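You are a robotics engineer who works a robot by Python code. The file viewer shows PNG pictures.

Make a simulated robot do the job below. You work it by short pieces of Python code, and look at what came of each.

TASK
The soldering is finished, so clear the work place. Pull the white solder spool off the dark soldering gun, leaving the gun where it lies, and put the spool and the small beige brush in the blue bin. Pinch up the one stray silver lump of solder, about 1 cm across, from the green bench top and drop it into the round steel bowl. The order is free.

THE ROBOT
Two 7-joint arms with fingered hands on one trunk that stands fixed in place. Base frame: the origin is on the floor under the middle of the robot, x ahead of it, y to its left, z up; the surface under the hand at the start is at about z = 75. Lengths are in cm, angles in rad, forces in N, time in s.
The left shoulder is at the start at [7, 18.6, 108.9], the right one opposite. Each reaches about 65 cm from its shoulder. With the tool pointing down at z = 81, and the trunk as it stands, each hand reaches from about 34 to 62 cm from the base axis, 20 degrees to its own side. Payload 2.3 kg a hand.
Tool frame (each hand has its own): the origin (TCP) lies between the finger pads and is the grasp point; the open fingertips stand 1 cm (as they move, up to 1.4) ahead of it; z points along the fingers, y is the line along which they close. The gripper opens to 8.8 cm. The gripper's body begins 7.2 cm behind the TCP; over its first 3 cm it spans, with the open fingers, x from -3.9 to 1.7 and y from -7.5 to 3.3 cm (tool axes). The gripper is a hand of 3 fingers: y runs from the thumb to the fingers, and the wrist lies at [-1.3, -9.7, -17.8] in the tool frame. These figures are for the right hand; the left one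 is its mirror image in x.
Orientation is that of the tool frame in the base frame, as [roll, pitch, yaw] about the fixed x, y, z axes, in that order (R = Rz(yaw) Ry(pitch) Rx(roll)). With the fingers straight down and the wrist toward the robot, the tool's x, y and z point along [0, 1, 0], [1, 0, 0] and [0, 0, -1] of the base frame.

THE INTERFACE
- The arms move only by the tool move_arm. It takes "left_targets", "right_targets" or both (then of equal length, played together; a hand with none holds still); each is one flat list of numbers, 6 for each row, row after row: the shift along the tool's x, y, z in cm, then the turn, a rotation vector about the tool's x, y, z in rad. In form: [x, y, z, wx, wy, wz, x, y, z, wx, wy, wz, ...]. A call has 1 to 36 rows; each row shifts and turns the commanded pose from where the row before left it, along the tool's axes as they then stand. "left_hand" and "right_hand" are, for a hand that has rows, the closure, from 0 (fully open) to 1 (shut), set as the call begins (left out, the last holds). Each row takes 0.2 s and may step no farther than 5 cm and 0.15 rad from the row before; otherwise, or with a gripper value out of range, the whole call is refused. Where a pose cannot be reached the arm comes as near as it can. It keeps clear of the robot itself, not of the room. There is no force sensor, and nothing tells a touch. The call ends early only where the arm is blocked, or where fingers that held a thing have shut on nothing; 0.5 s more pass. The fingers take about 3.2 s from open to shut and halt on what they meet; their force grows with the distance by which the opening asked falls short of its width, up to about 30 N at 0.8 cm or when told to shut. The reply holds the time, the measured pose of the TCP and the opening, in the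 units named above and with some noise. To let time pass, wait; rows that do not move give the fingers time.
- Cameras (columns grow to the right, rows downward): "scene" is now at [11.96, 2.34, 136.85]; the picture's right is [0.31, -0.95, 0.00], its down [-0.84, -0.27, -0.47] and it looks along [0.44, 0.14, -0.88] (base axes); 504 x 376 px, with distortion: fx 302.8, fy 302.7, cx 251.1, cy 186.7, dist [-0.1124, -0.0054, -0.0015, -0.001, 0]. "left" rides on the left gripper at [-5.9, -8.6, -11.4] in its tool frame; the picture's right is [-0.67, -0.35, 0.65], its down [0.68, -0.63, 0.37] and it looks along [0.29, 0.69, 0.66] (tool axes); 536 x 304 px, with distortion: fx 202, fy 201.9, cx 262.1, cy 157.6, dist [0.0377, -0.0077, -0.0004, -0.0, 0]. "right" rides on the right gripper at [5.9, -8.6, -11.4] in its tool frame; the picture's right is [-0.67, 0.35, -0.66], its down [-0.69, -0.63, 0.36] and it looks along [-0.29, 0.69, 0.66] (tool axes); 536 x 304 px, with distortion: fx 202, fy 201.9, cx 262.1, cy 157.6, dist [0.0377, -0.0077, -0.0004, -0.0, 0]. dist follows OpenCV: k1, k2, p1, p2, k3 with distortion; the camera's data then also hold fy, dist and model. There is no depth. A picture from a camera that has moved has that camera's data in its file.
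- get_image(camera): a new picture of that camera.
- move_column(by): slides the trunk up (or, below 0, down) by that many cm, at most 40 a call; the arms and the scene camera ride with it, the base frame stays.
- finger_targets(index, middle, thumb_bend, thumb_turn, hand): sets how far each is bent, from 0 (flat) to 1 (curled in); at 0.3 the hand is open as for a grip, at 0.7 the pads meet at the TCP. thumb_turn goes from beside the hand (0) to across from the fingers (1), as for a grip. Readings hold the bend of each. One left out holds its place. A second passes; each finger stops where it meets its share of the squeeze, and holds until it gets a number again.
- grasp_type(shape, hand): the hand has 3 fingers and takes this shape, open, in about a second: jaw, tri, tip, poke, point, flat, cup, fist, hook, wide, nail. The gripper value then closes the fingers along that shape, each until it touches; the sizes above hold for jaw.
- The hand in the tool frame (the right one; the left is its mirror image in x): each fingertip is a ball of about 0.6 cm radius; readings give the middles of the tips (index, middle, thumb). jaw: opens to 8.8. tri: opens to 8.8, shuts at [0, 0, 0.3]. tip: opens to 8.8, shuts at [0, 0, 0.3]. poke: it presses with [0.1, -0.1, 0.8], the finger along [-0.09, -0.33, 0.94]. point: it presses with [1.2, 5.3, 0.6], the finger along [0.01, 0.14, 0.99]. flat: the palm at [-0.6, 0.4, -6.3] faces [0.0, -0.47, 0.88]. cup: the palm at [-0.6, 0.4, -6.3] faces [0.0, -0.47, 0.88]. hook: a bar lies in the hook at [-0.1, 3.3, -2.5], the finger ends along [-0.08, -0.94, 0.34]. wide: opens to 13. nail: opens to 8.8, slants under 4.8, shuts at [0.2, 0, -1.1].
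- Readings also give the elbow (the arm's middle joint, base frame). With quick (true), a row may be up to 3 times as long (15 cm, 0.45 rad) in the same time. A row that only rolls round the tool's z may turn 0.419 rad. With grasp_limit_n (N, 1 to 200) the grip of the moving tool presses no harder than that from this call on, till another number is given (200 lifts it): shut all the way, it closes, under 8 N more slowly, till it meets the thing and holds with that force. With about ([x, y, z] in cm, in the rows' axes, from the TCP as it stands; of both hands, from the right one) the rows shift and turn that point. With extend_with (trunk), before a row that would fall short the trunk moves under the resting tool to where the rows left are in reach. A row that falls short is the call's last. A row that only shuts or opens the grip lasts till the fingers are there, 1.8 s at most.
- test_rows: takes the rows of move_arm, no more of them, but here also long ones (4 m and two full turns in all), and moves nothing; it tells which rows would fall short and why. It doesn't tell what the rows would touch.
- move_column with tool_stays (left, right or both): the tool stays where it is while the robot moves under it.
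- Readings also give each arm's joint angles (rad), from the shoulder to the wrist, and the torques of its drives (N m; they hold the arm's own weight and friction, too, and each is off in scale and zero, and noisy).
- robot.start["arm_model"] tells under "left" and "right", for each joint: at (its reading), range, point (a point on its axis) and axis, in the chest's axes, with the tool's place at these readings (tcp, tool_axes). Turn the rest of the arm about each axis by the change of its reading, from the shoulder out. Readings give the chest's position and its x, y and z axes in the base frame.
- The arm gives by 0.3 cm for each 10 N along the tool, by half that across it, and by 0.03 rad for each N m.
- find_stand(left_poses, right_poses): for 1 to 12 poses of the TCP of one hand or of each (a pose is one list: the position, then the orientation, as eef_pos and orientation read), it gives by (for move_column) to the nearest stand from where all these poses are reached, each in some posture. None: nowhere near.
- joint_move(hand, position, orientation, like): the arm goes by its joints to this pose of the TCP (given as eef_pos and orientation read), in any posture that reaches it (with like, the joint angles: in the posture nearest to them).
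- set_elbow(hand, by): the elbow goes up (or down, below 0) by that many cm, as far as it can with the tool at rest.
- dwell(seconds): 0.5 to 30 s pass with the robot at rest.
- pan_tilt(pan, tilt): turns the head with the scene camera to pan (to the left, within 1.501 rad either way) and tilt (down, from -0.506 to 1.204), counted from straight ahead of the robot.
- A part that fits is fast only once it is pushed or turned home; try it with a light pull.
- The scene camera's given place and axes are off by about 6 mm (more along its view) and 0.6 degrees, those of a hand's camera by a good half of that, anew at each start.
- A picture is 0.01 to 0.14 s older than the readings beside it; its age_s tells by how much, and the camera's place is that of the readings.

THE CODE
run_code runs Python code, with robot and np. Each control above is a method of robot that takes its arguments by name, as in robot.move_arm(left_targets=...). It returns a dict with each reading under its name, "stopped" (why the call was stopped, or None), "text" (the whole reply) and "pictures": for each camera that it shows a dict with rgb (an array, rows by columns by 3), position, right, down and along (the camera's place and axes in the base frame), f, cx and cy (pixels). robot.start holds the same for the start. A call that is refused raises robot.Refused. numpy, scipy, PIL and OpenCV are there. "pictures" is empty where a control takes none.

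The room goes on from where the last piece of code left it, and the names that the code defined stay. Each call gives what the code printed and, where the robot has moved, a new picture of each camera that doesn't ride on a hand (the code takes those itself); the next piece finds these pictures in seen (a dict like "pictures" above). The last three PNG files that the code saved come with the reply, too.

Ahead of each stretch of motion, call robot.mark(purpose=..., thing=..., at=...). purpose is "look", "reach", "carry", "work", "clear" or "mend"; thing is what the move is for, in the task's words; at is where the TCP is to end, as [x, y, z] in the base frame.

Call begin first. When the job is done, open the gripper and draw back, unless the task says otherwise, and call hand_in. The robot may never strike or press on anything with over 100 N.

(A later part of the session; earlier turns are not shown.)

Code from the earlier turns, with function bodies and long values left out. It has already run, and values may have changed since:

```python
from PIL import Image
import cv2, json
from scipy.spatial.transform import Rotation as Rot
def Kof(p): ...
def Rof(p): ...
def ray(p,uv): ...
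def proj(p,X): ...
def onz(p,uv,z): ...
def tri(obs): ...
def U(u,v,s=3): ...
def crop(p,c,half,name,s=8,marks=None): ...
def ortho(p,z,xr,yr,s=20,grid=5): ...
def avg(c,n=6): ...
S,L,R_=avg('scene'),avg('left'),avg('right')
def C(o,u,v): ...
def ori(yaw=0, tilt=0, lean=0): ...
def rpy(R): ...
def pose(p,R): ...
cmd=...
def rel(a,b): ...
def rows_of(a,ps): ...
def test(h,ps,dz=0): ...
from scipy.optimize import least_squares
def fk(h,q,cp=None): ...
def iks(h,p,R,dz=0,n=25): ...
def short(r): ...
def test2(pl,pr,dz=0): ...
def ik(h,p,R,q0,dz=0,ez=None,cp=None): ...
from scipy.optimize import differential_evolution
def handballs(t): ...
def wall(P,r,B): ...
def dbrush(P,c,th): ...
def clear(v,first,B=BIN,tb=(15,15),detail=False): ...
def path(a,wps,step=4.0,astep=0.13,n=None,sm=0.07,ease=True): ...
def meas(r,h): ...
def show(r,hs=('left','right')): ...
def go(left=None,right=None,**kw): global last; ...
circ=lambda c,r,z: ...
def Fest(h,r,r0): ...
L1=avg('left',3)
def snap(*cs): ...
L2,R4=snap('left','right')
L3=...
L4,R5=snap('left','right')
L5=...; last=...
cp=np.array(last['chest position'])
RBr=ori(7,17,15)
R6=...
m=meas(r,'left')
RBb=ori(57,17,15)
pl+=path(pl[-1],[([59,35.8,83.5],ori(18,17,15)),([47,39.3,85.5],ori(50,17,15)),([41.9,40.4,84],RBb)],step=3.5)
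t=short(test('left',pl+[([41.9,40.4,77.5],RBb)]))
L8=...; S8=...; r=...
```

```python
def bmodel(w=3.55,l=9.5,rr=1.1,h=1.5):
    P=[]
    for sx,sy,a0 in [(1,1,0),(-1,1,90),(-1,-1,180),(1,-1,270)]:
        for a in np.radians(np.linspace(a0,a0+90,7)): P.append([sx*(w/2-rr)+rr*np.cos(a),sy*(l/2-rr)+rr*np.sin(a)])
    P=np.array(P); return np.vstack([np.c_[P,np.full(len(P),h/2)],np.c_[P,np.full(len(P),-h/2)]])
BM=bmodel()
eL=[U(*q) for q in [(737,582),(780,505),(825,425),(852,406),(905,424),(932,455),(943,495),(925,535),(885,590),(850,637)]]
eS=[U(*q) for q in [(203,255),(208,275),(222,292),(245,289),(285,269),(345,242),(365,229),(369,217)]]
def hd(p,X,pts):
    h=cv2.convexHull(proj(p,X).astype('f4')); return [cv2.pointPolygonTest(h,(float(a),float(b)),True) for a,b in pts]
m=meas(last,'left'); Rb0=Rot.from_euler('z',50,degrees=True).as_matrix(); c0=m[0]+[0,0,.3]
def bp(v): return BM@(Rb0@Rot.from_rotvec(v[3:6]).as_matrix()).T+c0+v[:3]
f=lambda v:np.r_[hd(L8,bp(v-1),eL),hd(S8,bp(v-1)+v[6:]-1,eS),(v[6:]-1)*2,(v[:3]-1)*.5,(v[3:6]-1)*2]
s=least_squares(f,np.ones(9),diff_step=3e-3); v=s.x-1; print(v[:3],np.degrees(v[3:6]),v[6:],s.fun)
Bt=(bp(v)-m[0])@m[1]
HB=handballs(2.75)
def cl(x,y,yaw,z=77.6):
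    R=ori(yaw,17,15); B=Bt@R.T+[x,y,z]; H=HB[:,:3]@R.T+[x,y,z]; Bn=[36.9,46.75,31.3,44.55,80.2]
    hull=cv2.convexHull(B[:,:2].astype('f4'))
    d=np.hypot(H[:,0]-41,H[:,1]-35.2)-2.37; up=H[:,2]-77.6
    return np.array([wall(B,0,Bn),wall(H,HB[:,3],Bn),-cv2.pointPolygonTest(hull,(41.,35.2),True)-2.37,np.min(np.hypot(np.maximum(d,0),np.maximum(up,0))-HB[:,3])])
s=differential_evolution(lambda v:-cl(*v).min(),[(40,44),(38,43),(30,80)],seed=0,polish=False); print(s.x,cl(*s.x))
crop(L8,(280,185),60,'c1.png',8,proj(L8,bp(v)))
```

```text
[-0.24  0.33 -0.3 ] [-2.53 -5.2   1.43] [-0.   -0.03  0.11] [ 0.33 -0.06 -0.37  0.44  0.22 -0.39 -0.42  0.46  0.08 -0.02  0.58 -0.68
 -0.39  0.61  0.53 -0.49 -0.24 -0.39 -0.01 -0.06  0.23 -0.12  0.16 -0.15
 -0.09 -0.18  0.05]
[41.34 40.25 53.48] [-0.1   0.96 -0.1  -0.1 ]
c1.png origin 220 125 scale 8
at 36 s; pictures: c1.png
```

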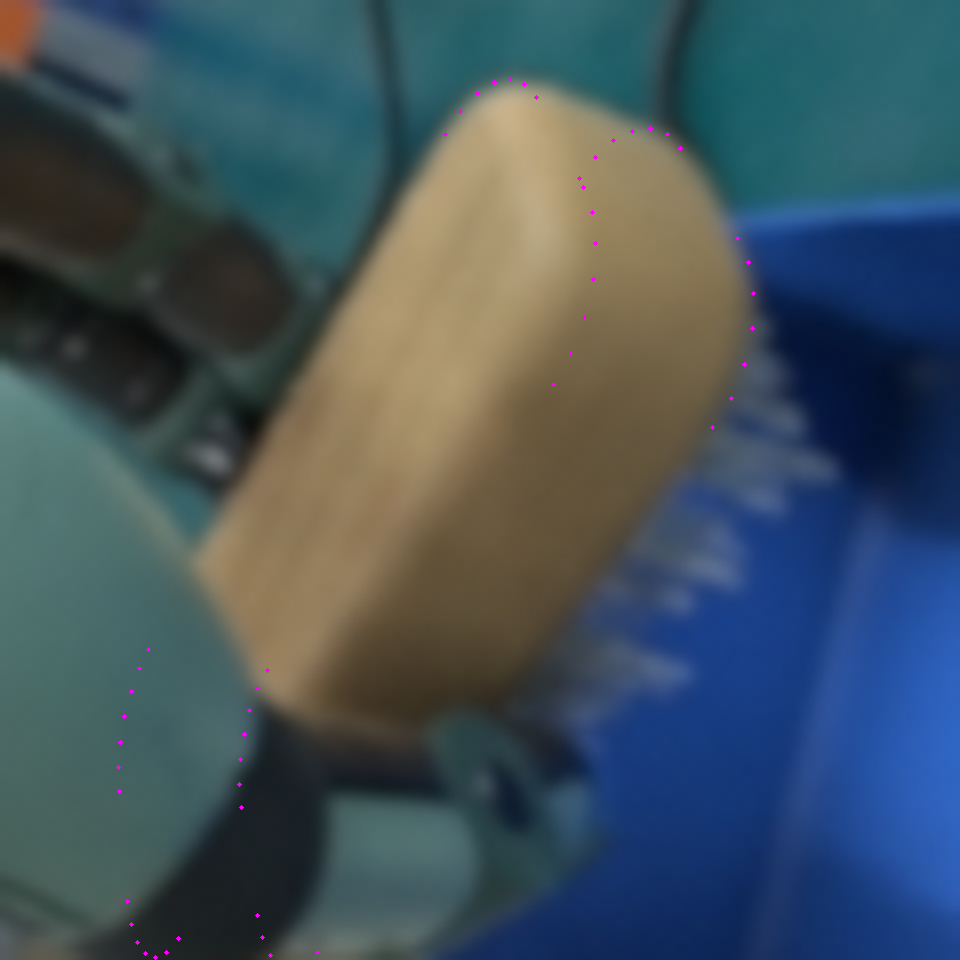

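```python
res=sorted([(cl(x,y,yw).min(),x,y,yw) for x in np.arange(41,43,.1) for y in np.arange(39,41.5,.1) for yw in range(36,72,3)],reverse=True)
for a in res[:8]: print(np.array(a),cl(*a[1:]))
print(cl(42.1,40,57)); B=Bt@ori(57,17,15).T+[42.1,40,77.6]; print(B.min(0),B.max(0),B.mean(0))
```

```text
[-0.1 42.4 41.  69. ] [-0.08  0.04  1.73 -0.1 ]
[-0.11 42.3  41.   69.  ] [-0.08  0.04  1.68 -0.11]
[-0.11 42.2  41.   69.  ] [-0.08  0.04  1.64 -0.11]
[-0.12 41.9  41.   69.  ] [-0.08  0.04  1.51 -0.12]
[-0.12 42.1  41.   69.  ] [-0.08  0.04  1.59 -0.12]
[-0.12 42.   41.   69.  ] [-0.08  0.04  1.55 -0.12]
[-0.12 41.8  41.   69.  ] [-0.12  0.04  1.46 -0.11]
[-0.13 41.4  40.3  54.  ] [-0.13  0.9   0.   -0.11]
[ 0.31  1.13  0.36 -0.53]
[37.43 36.42 76.53] [46.29 44.24 78.67] [41.86 40.33 77.6 ]
at 36 s; pictures: none, as the robot has not moved
```

```python
def cl2(x,y,yaw,t,tl=12,ln=15,z=77.6):
    Hh=handballs(t); R=ori(yaw,tl,ln); B=Bt@R.T+[x,y,z]; H=(Hh[:,:3]-[0,0,.3])@R.T+[x,y,z]; Bn=[36.9,46.75,31.3,44.55,80.2]
    hull=cv2.convexHull(B[:,:2].astype('f4'))
    d=np.hypot(H[:,0]-41,H[:,1]-35.2)-2.37; up=H[:,2]-77.6
    return np.array([wall(B,0,Bn),wall(H,Hh[:,3],Bn),-cv2.pointPolygonTest(hull,(41.,35.2),True)-2.37,np.min(np.hypot(np.maximum(d,0),np.maximum(up,0))-Hh[:,3])])
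res=sorted([(cl2(x,y,yw,2.31).min(),x,y,yw) for x in np.arange(41.4,42.6,.1) for y in np.arange(39.6,41,.1) for yw in range(45,72,3)],reverse=True)
for a in res[:8]: print(np.array(a),cl2(*a[1:],2.31),cl2(*a[1:],2.9))
B=Bt@ori(57,12,15).T; print(B[:28:7],B[:,2].min())
print(onz(L8,U(935,775),75.3),onz(L8,U(995,520),75.3),onz(L8,U(822,755),80.2),onz(S8,U(214,333),80.2))
```

```text
[ 0.17 42.1  40.8  69.  ] [0.17 0.69 1.51 0.22] [ 0.17  0.16  1.51 -0.33]
[ 0.16 42.2  40.7  66.  ] [0.16 0.79 1.39 0.16] [ 0.16  0.28  1.39 -0.37]
[ 0.16 42.1  40.7  66.  ] [0.16 0.79 1.34 0.16] [ 0.16  0.28  1.34 -0.37]
[ 0.14 42.1  40.9  69.  ] [0.14 0.59 1.6  0.32] [ 0.14  0.06  1.6  -0.24]
[ 0.14 42.   40.7  66.  ] [0.14 0.79 1.3  0.16] [ 0.14  0.28  1.3  -0.36]
[ 0.13 42.2  40.9  69.  ] [0.13 0.59 1.64 0.32] [ 0.13  0.06  1.64 -0.23]
[ 0.13 42.2  40.8  69.  ] [0.13 0.69 1.55 0.23] [ 0.13  0.16  1.55 -0.33]
[ 0.13 42.2  40.7  69.  ] [0.13 0.79 1.46 0.13] [ 0.13  0.26  1.46 -0.43]
[[-2.14  3.95  0.56]
 [-4.48  2.64  0.5 ]
 [ 1.58 -3.26  0.91]
 [ 3.93 -1.96  0.97]] -0.9980976610780844
[37.   44.59 75.3 ] [46.28 44.97 75.3 ] [37.03 43.95 80.2 ] [36.54 44.69 80.2 ]
at 36 s; pictures: none, as the robot has not moved
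```

```python
RBc=ori(65,12,16); ra=last
pl=[([41.9,40.42,83.2],ori(61,14.5,15.5))]+[([41.9,40.45,z],RBc) for z in (82,80.6,79.3,78.4,77.9,77.6)]
t=short(test('left',pl)); print(t)
if 'every' in t:
    r=go(left=pl); print(Fest('left',r,ra))
    L9,S9=snap('left','scene')
```

```text
every row is in reach
t 37.5 stopped None chest [0.43, 0.03, 91.97]
left [41.82 40.51 77.65] err [-0.08  0.06  0.05] [0.16 0.26 0.07] open 2.97 [0.6, 0.58, 0.56, 1.0] [[-0.56, 1.77, 0.36], [0.93, 1.99, 0.33], [0.16, -2.28, 0.25]]
  q [2.246, 0.862, 0.62, 1.672, 1.154, 1.541, -1.424] tau [4.06, -1.48, 2.2, -0.97, -0.02, -0.06, 0.03] elbow [20.67, 35.2, 100.53]
left joints allow a turn about the tool's z of [1.222, -1.222]
[-2.05  1.3  -1.79]
at 37 s; pictures: scene, left_.png, scene_.png
```

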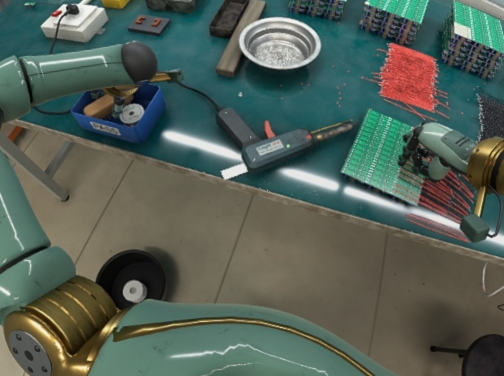

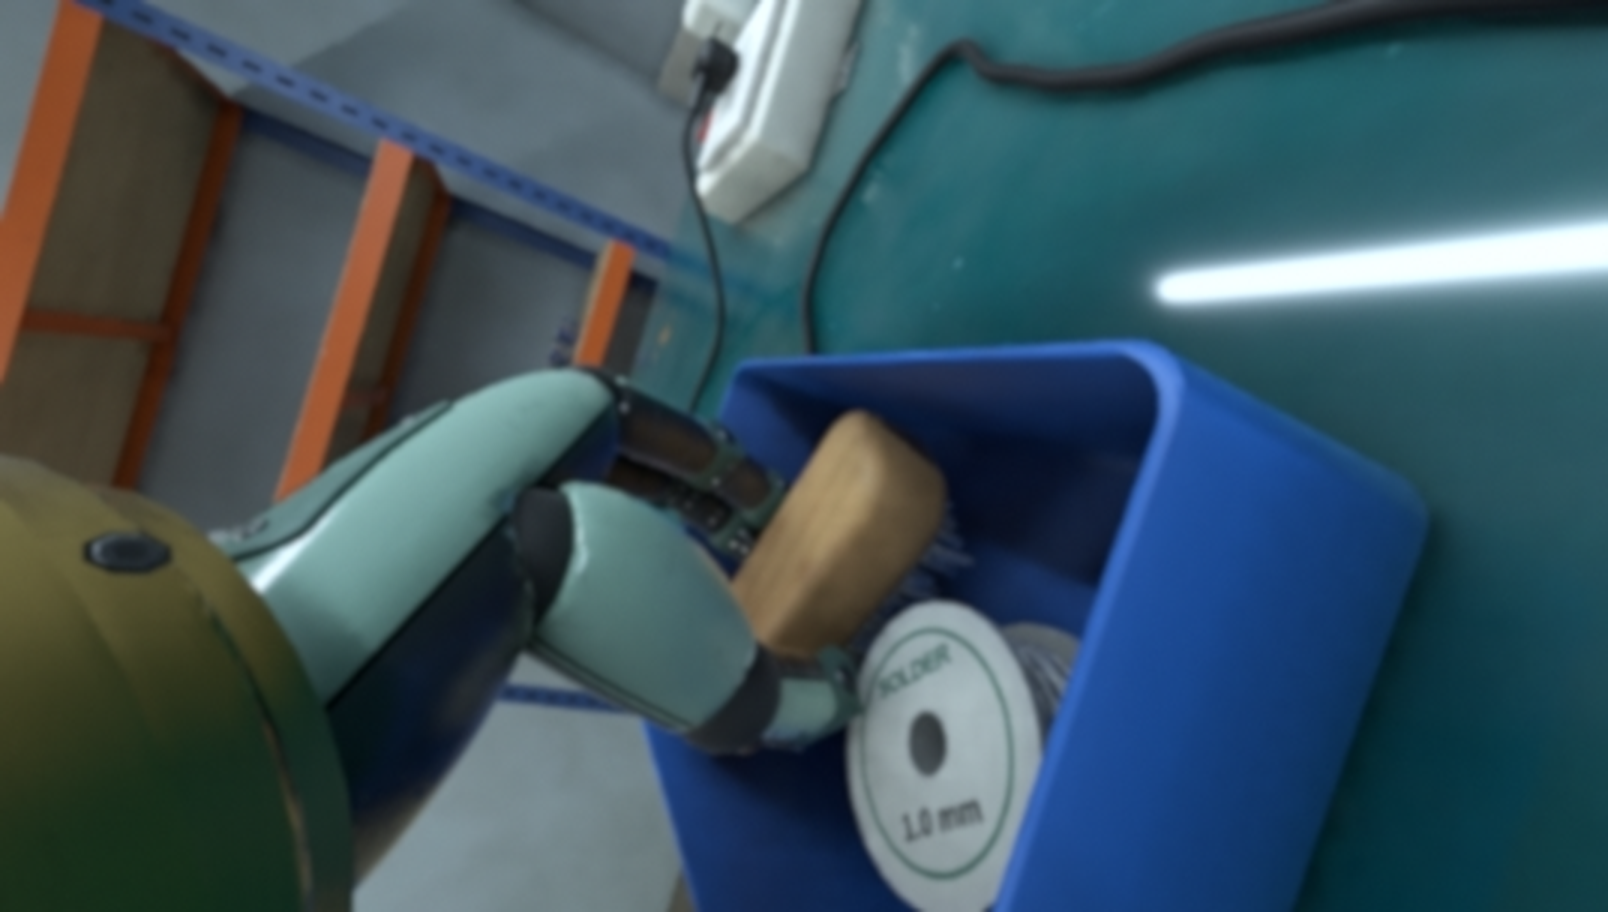

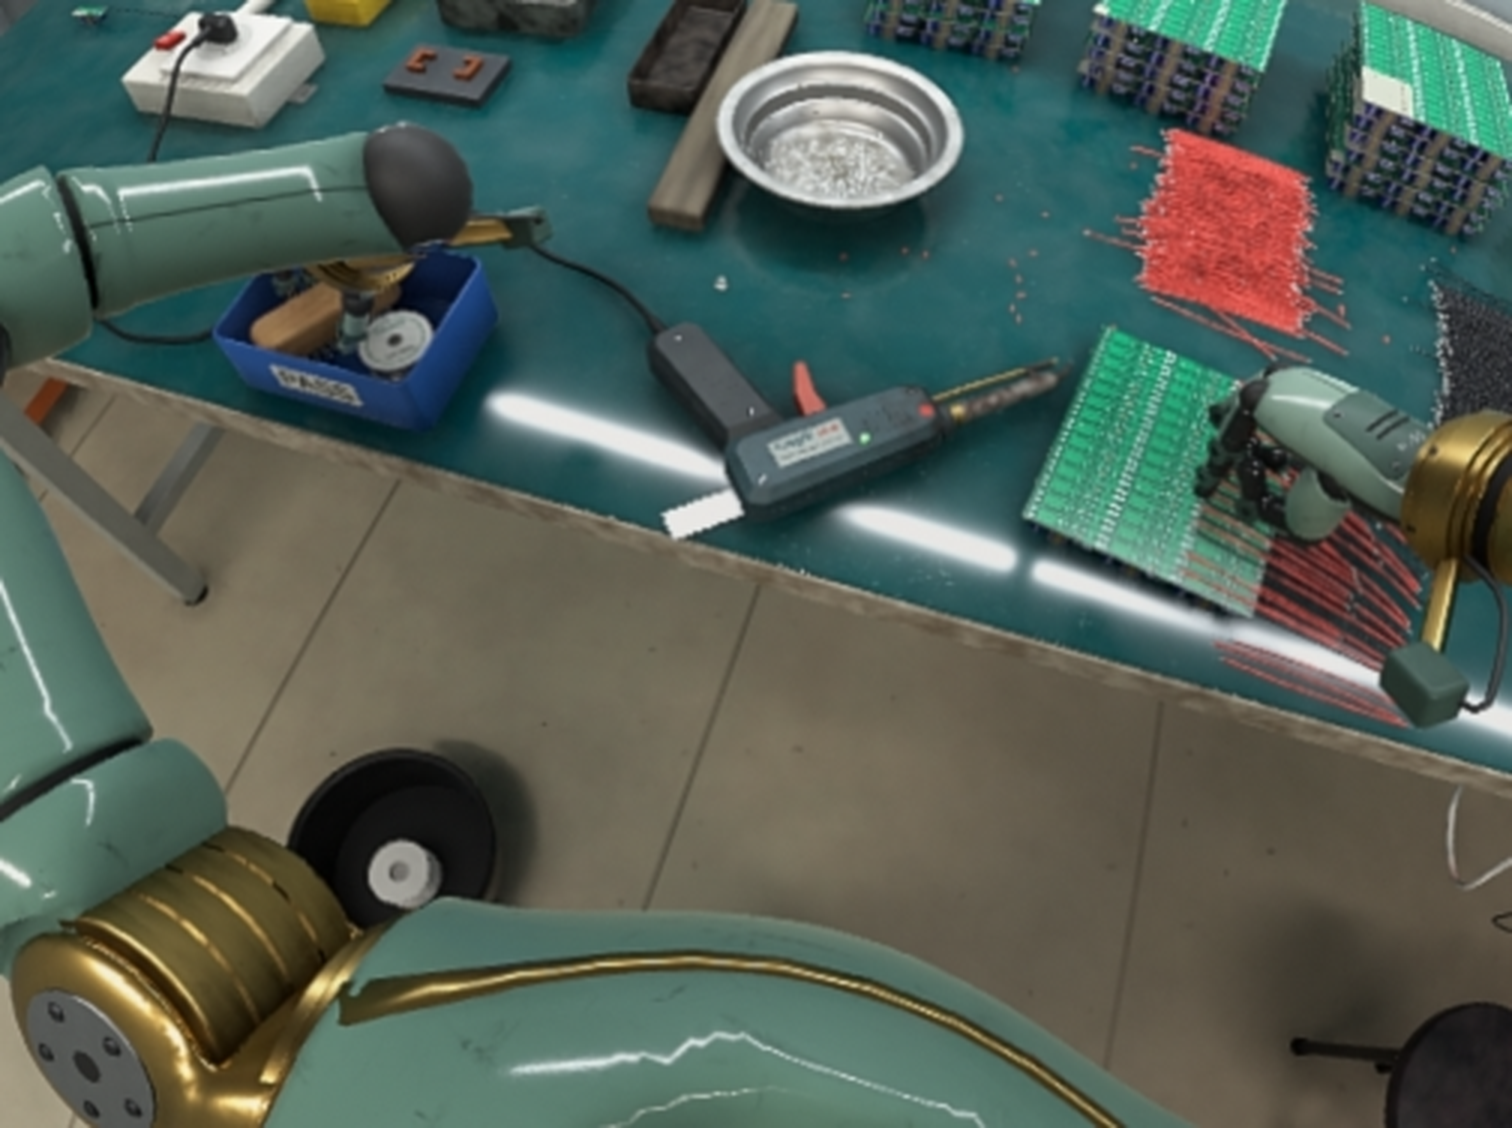

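```python
robot.mark(purpose='clear',thing='small beige brush',at=[41.9,40.4,84])
r=go(left=[cmd['left']]*2,left_hand=0.49)
L9,S9=snap('left','scene')
def blob(p,X,rad=7):
    u=proj(p,X)[0]; x0,y0=int(u[0])-rad,int(u[1])-rad
    a=p['rgb'][y0:y0+2*rad+1,x0:x0+2*rad+1,0].astype(float); w=np.clip(a-np.median(a)-15,0,50)
    yy,xx=np.mgrid[:a.shape[0],:a.shape[1]]; return (x0+(w*xx).sum()/w.sum(),y0+(w*yy).sum()/w.sum())
LU=[53.95,18.1,75.25]
obs=[(p,blob(p,LU)) for p in (L,L1,L2,R5,R6,S,S9)]
print(tri(obs),tri(obs[:3]),tri(obs[:5]))
Image.fromarray(np.vstack([np.hstack([ortho(p,75.25,(52,56),(16,20),80,1) for p in ps]) for ps in [(L,L1,L2,L3),(R_,R5,S,S9)]])).save('o1.png')
```

```text
t 39.2 stopped None chest [0.41, -0.0, 91.97]
left [41.83 40.48 77.68] err [-0.07  0.03  0.08] [0.16 0.15 0.05] open 4.66 [0.5, 0.5, 0.48, 1.0] [[-0.45, 2.82, 0.31], [0.89, 2.81, 0.47], [0.0, -3.23, 0.18]]
  q [2.246, 0.862, 0.621, 1.669, 1.155, 1.539, -1.428] tau [4.28, -1.84, 2.11, -0.61, -0.08, -0.1, 0.11] elbow [20.67, 35.2, 100.53]
left joints allow a turn about the tool's z of [1.222, -1.222]
(array([53.93, 18.19, 75.25]), [0.18, 0.06, 0.19, 0.17, 0.23, 0.21, 0.17]) (array([53.97, 18.13, 75.19]), [0.17, 0.04, 0.16]) (array([53.94, 18.1 , 75.31]), [0.11, 0.07, 0.23, 0.11, 0.19])
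at 39 s; pictures: scene, left_.png, scene_.png, o1.png
```

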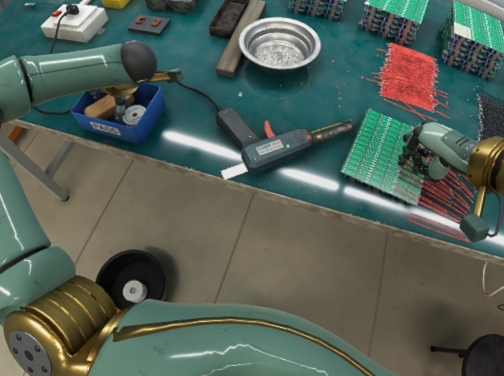

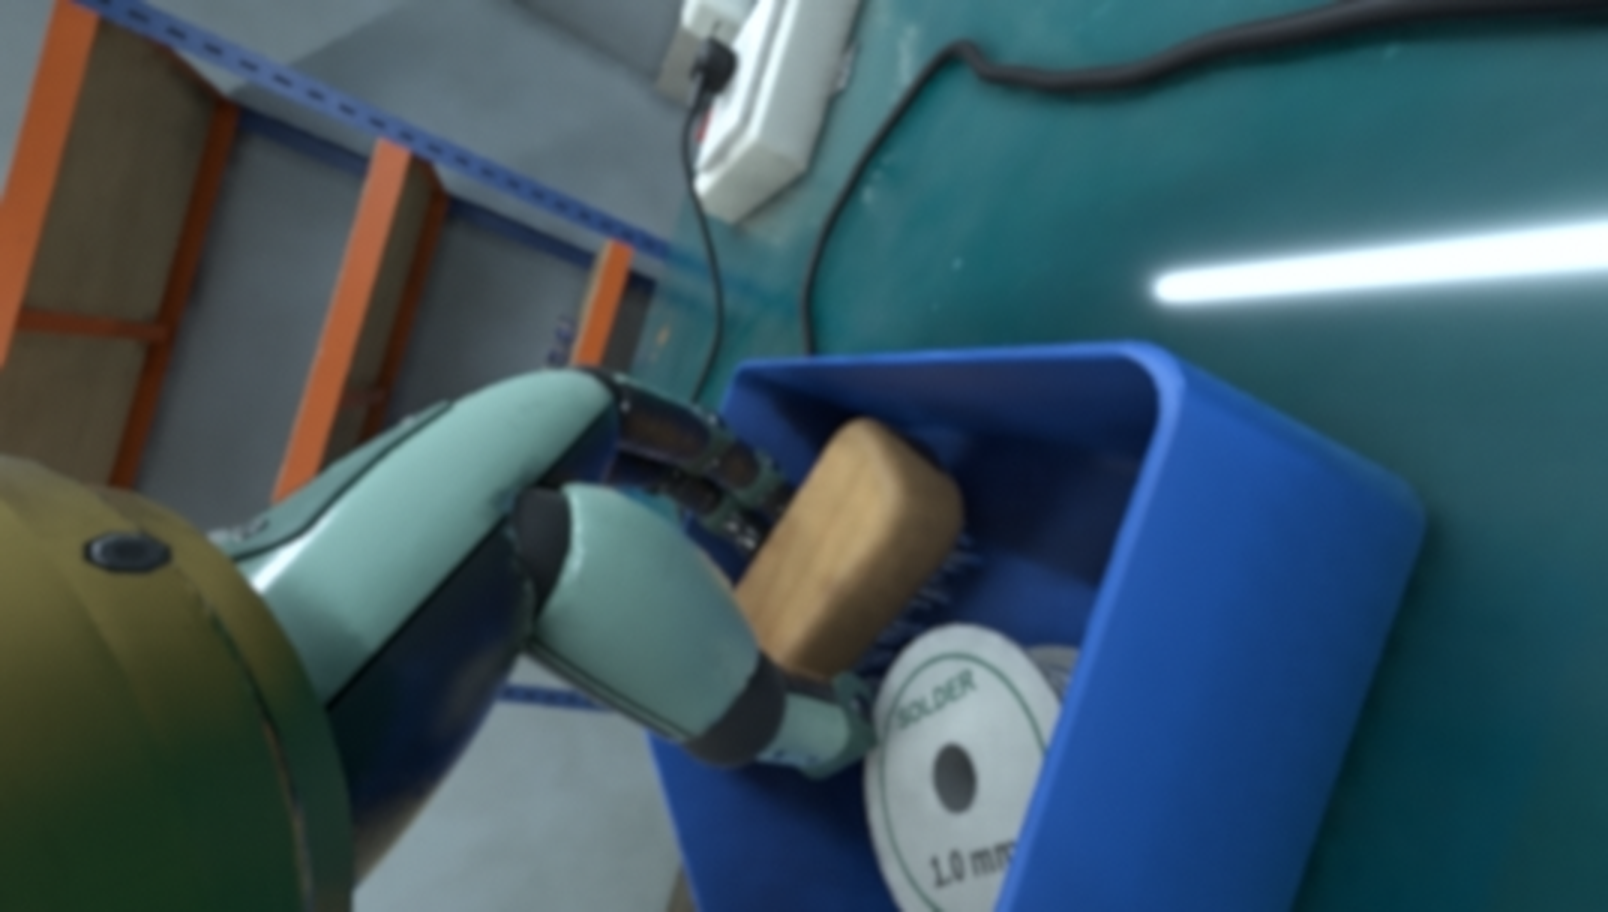

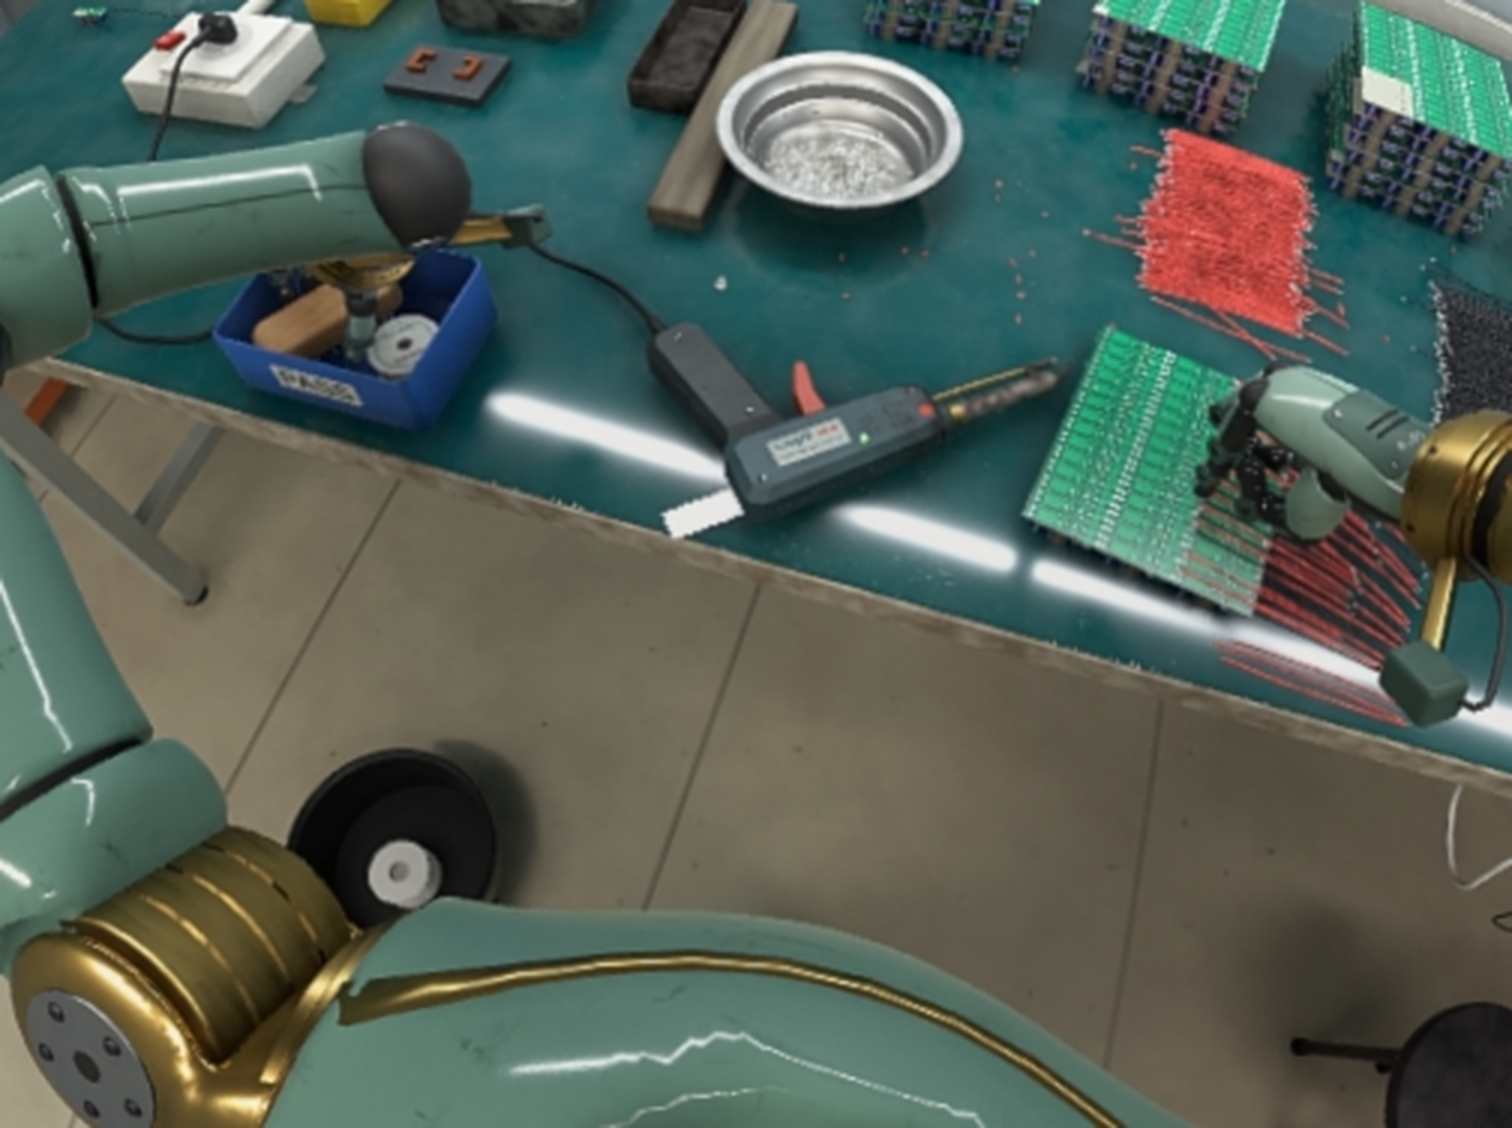

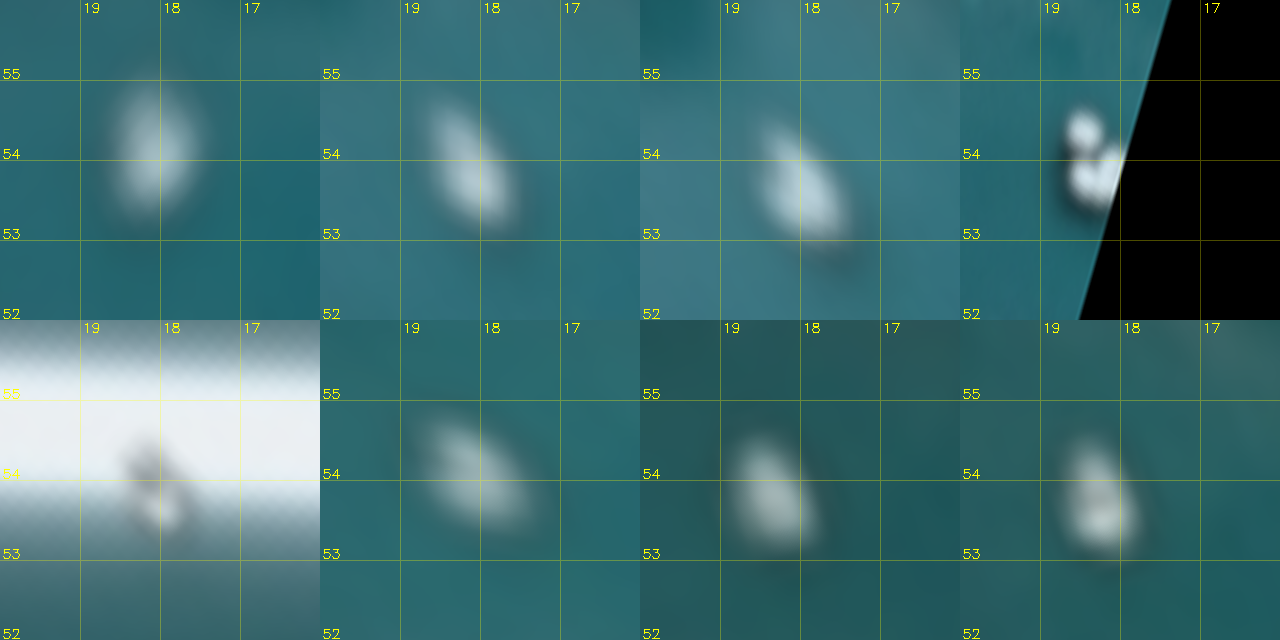

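```python
p0=cmd['left'][0]; upd=np.array([0,0,1.])-0.6*RBc[:,2]; upd/=upd[2]
up=[(p0+upd*d,RBc) for d in (0.7,1.8,3.2)]
def tolump(yw,z=81.5):
    return up+path(up[-1],[(p0+upd*3.2+[0,0,3.3],RBc),([47,30,85],ori(30+yw/3,6,6)),([53.6,18.2,z+1.5],ori(yw)),([53.8,18.15,z],ori(yw))],sm=0.05,astep=0.135)
for yw in (20,0,-15,-30,-45,-60):
    pl=tolump(yw); print(yw,len(pl),short(test('left',pl+[([53.9,18.15,74.3],ori(yw))])))
    print('   ',*ik('left',np.array([53.9,18.15,74.5]),ori(yw),[1.9,.6,1,1.3,1.4,.8,-2.3],cp=cp))
```

```text
20 13 every row is in reach
    [ 1.92  0.48  0.97  1.32  1.34  1.   -1.81] [27.25 27.28 97.9 ] 0.0
0 15 every row is in reach
    [ 1.9   0.59  1.02  1.34  1.43  0.81 -2.26] [26.26 29.66 97.2 ] 0.0
-15 17 every row is in reach
    [ 1.83  0.65  1.13  1.27  1.61  0.76 -2.73] [25.91 30.78 95.86] 0.0
-30 19 left hand would fall short: row 17, 18, 19, 20 (row 17: joint 7 at its end (1 is at the shoulder); short by 0.9 cm and 0.052 rad; another posture of the arm reaches the last pose; with extend_with the robot looks for a place from which the rows are in reach)
    [ 1.7   0.73  1.37  1.3   1.57  0.82 -3.  ] [25.42 32.01 93.66] 1.71
-45 20 left hand would fall short: row 16, 17, 18, 19, 20, 21 (row 16: joint 7 at its end (1 is at the shoulder); short by 0.8 cm and 0.052 rad; another posture of the arm reaches the last pose; with extend_with the robot looks for a place from which the rows are in 
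    [ 1.85  0.75  1.11  1.47  1.57  0.64 -3.  ] [24.69 32.53 95.75] 5.34
-60 22 left hand would fall short: row 16, 17, 18, 19, 20, 21, 22, 23 (row 16: joint 7 at its end (1 is at the shoulder); short by 0.7 cm and 0.07 rad; another posture of the arm reaches the last pose; with extend_with the robot looks for a place from which the rows 
    [ 1.76  0.22  0.12  0.37  0.49 -1.22 -1.39] [29.3  23.28 93.78] 0.0
at 39 s; pictures: scene
```

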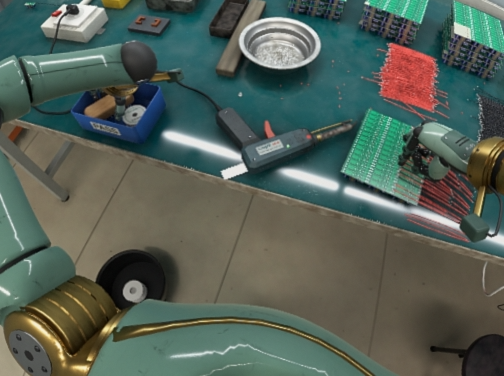

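```python
pl=tolump(15,82)
robot.mark(purpose='reach',thing='stray silver lump of solder',at=[53.9,18.15,75.0])
r=go(left=pl)
if r['stopped'] is None:
    r=robot.grasp_type(shape='nail',hand='left'); last=r; show(r,['left'])
L10,S10=snap('left','scene')
Image.fromarray(ortho(L10,75.25,(51,57),(15,21),130,1)).save('o1.png')
```

```text
t 43.0 stopped None chest [0.37, -0.02, 92.01]
left [53.79 18.18 82.06] err [-0.01  0.03  0.06] [-0.26  0.   -0.25] open 4.47 [0.5, 0.49, 0.5, 1.0] [[-0.45, 2.82, 0.31], [0.89, 2.81, 0.47], [0.0, -2.88, 0.22]]
  q [2.103, 0.511, 1.018, 1.328, 1.506, 1.084, -2.04] tau [7.3, -0.06, 2.59, -1.18, -0.27, -0.22, 0.05] elbow [25.67, 27.96, 101.44]
left joints allow a turn about the tool's z of [0.524, -0.873]
t 43.9 stopped None chest [0.36, -0.03, 92.01]
left [53.79 18.18 82.07] err [-0.01  0.03  0.07] [-0.32  0.12 -0.37] open 7.86 [0.33, 0.9, 0.35, 0.98] [[0.04, 4.45, 0.32], [0.75, -0.37, -3.58], [-0.04, -4.92, 0.11]]
  q [2.105, 0.511, 1.018, 1.328, 1.508, 1.084, -2.04] tau [6.81, -0.52, 2.63, -1.37, -0.25, -0.2, 0.06] elbow [25.67, 27.96, 101.44]
at 46 s; pictures: scene, left_.png, scene_.png, o1.png
```

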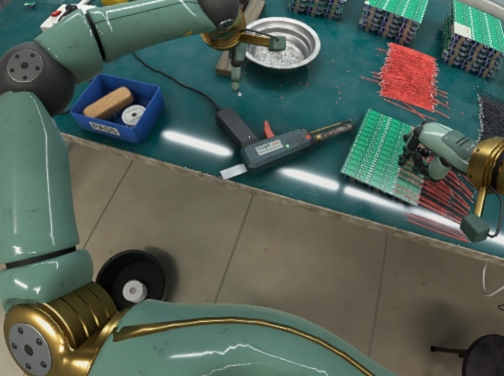

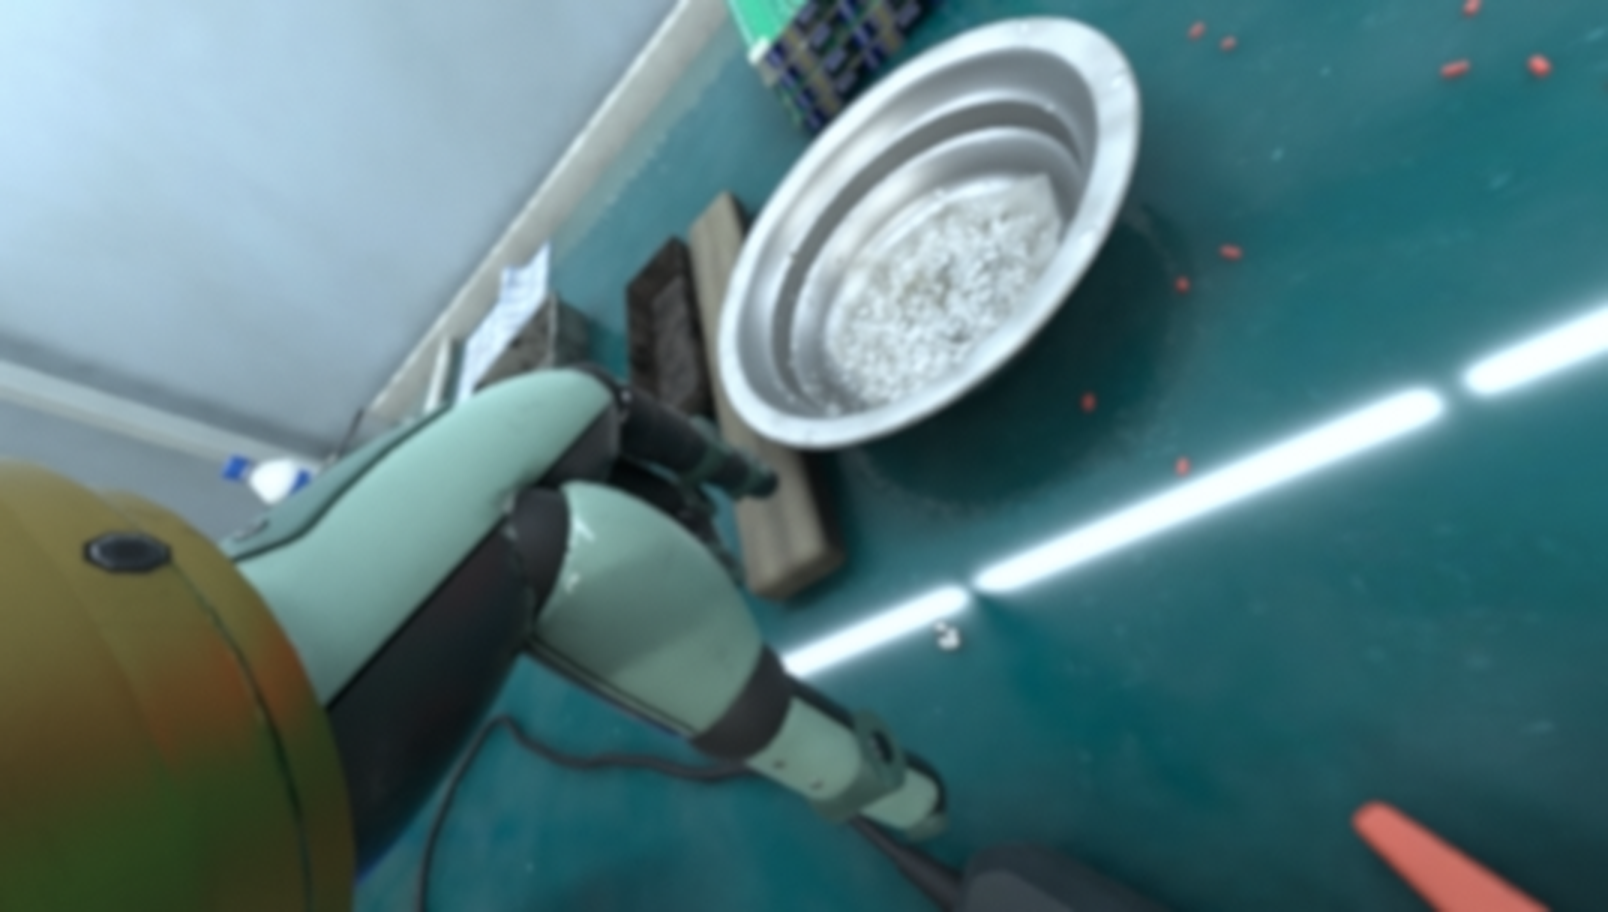

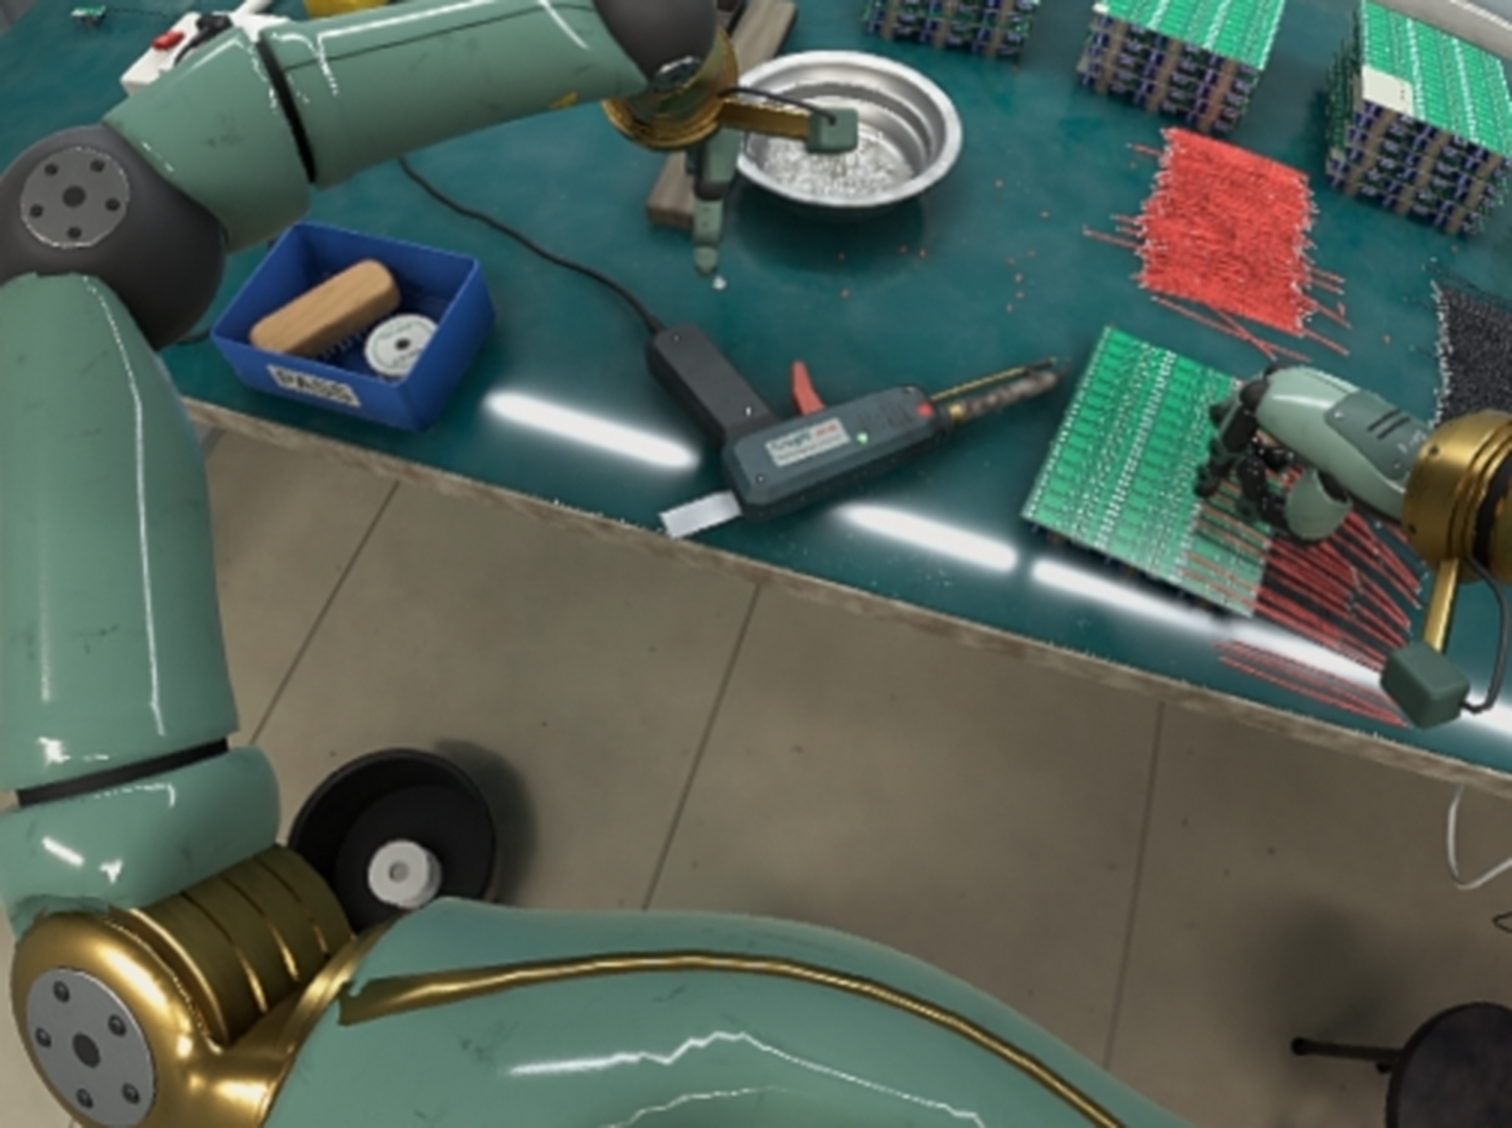

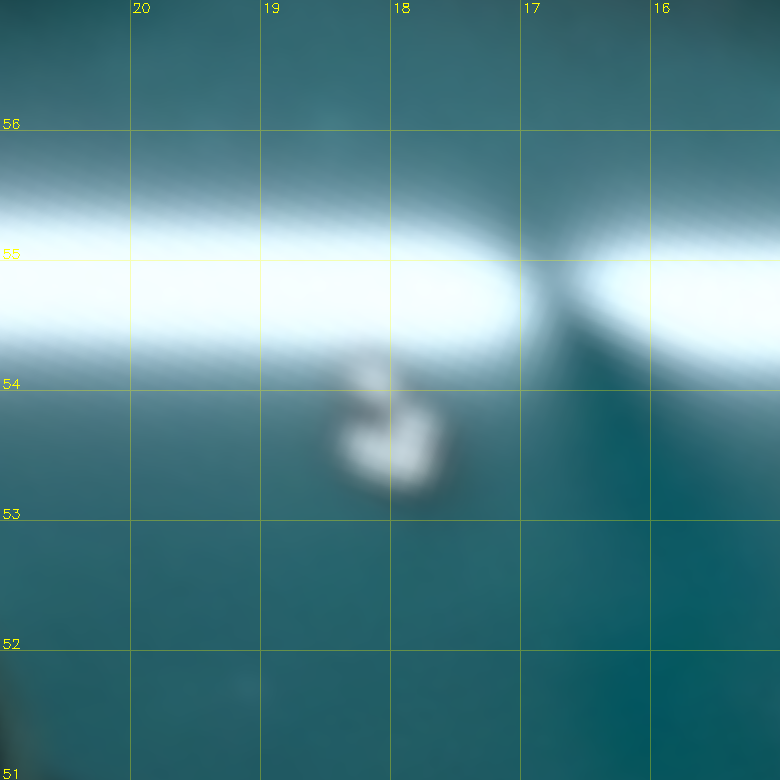

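```python
RL=ori(-16)
pl=path(cmd['left'],[([53.8,18.15,77.0],RL)],n=9)
t=short(test('left',pl+[([53.8,18.15,74.3],RL),([53.8,18.15,78.3],RL)])); print(t)
if 'every' in t:
    r=go(left=pl,left_hand=0.75); rl0=r
    L11,R7=snap('left','right'); m=meas(r,'left'); tips=np.array(r['left_fingertips'])@m[1].T+m[0]; print(tips)
    Image.fromarray(ortho(L11,75.25,(51,57),(15,21),130,1)).save('o1.png')
    crop(L11,(275,200),45,'c1.png',10,proj(L11,tips))
```

```text
every row is in reach
t 50.5 stopped None chest [0.37, 0.0, 92.01]
left [53.93 18.12 76.92] err [ 0.13 -0.03 -0.08] [ 0.09 -0.17 -0.2 ] open 2.13 [0.71, 0.93, 0.5, 1.0] [[-0.21, 1.76, -0.99], [0.78, -0.31, -3.86], [-0.11, -1.82, -1.16]]
  q [1.911, 0.67, 1.117, 1.309, 1.66, 0.803, -2.756] tau [7.47, -0.48, 2.88, -0.75, -0.08, -0.35, 0.1] elbow [25.41, 31.18, 97.52]
left joints allow a turn about the tool's z of [0.0, -1.571]
[[55.57 17.44 77.91]
 [53.85 18.96 80.78]
 [52.15 18.51 78.08]]
c1.png origin 230 155 scale 10
at 50 s; pictures: scene, right_.png, o1.png, c1.png
```

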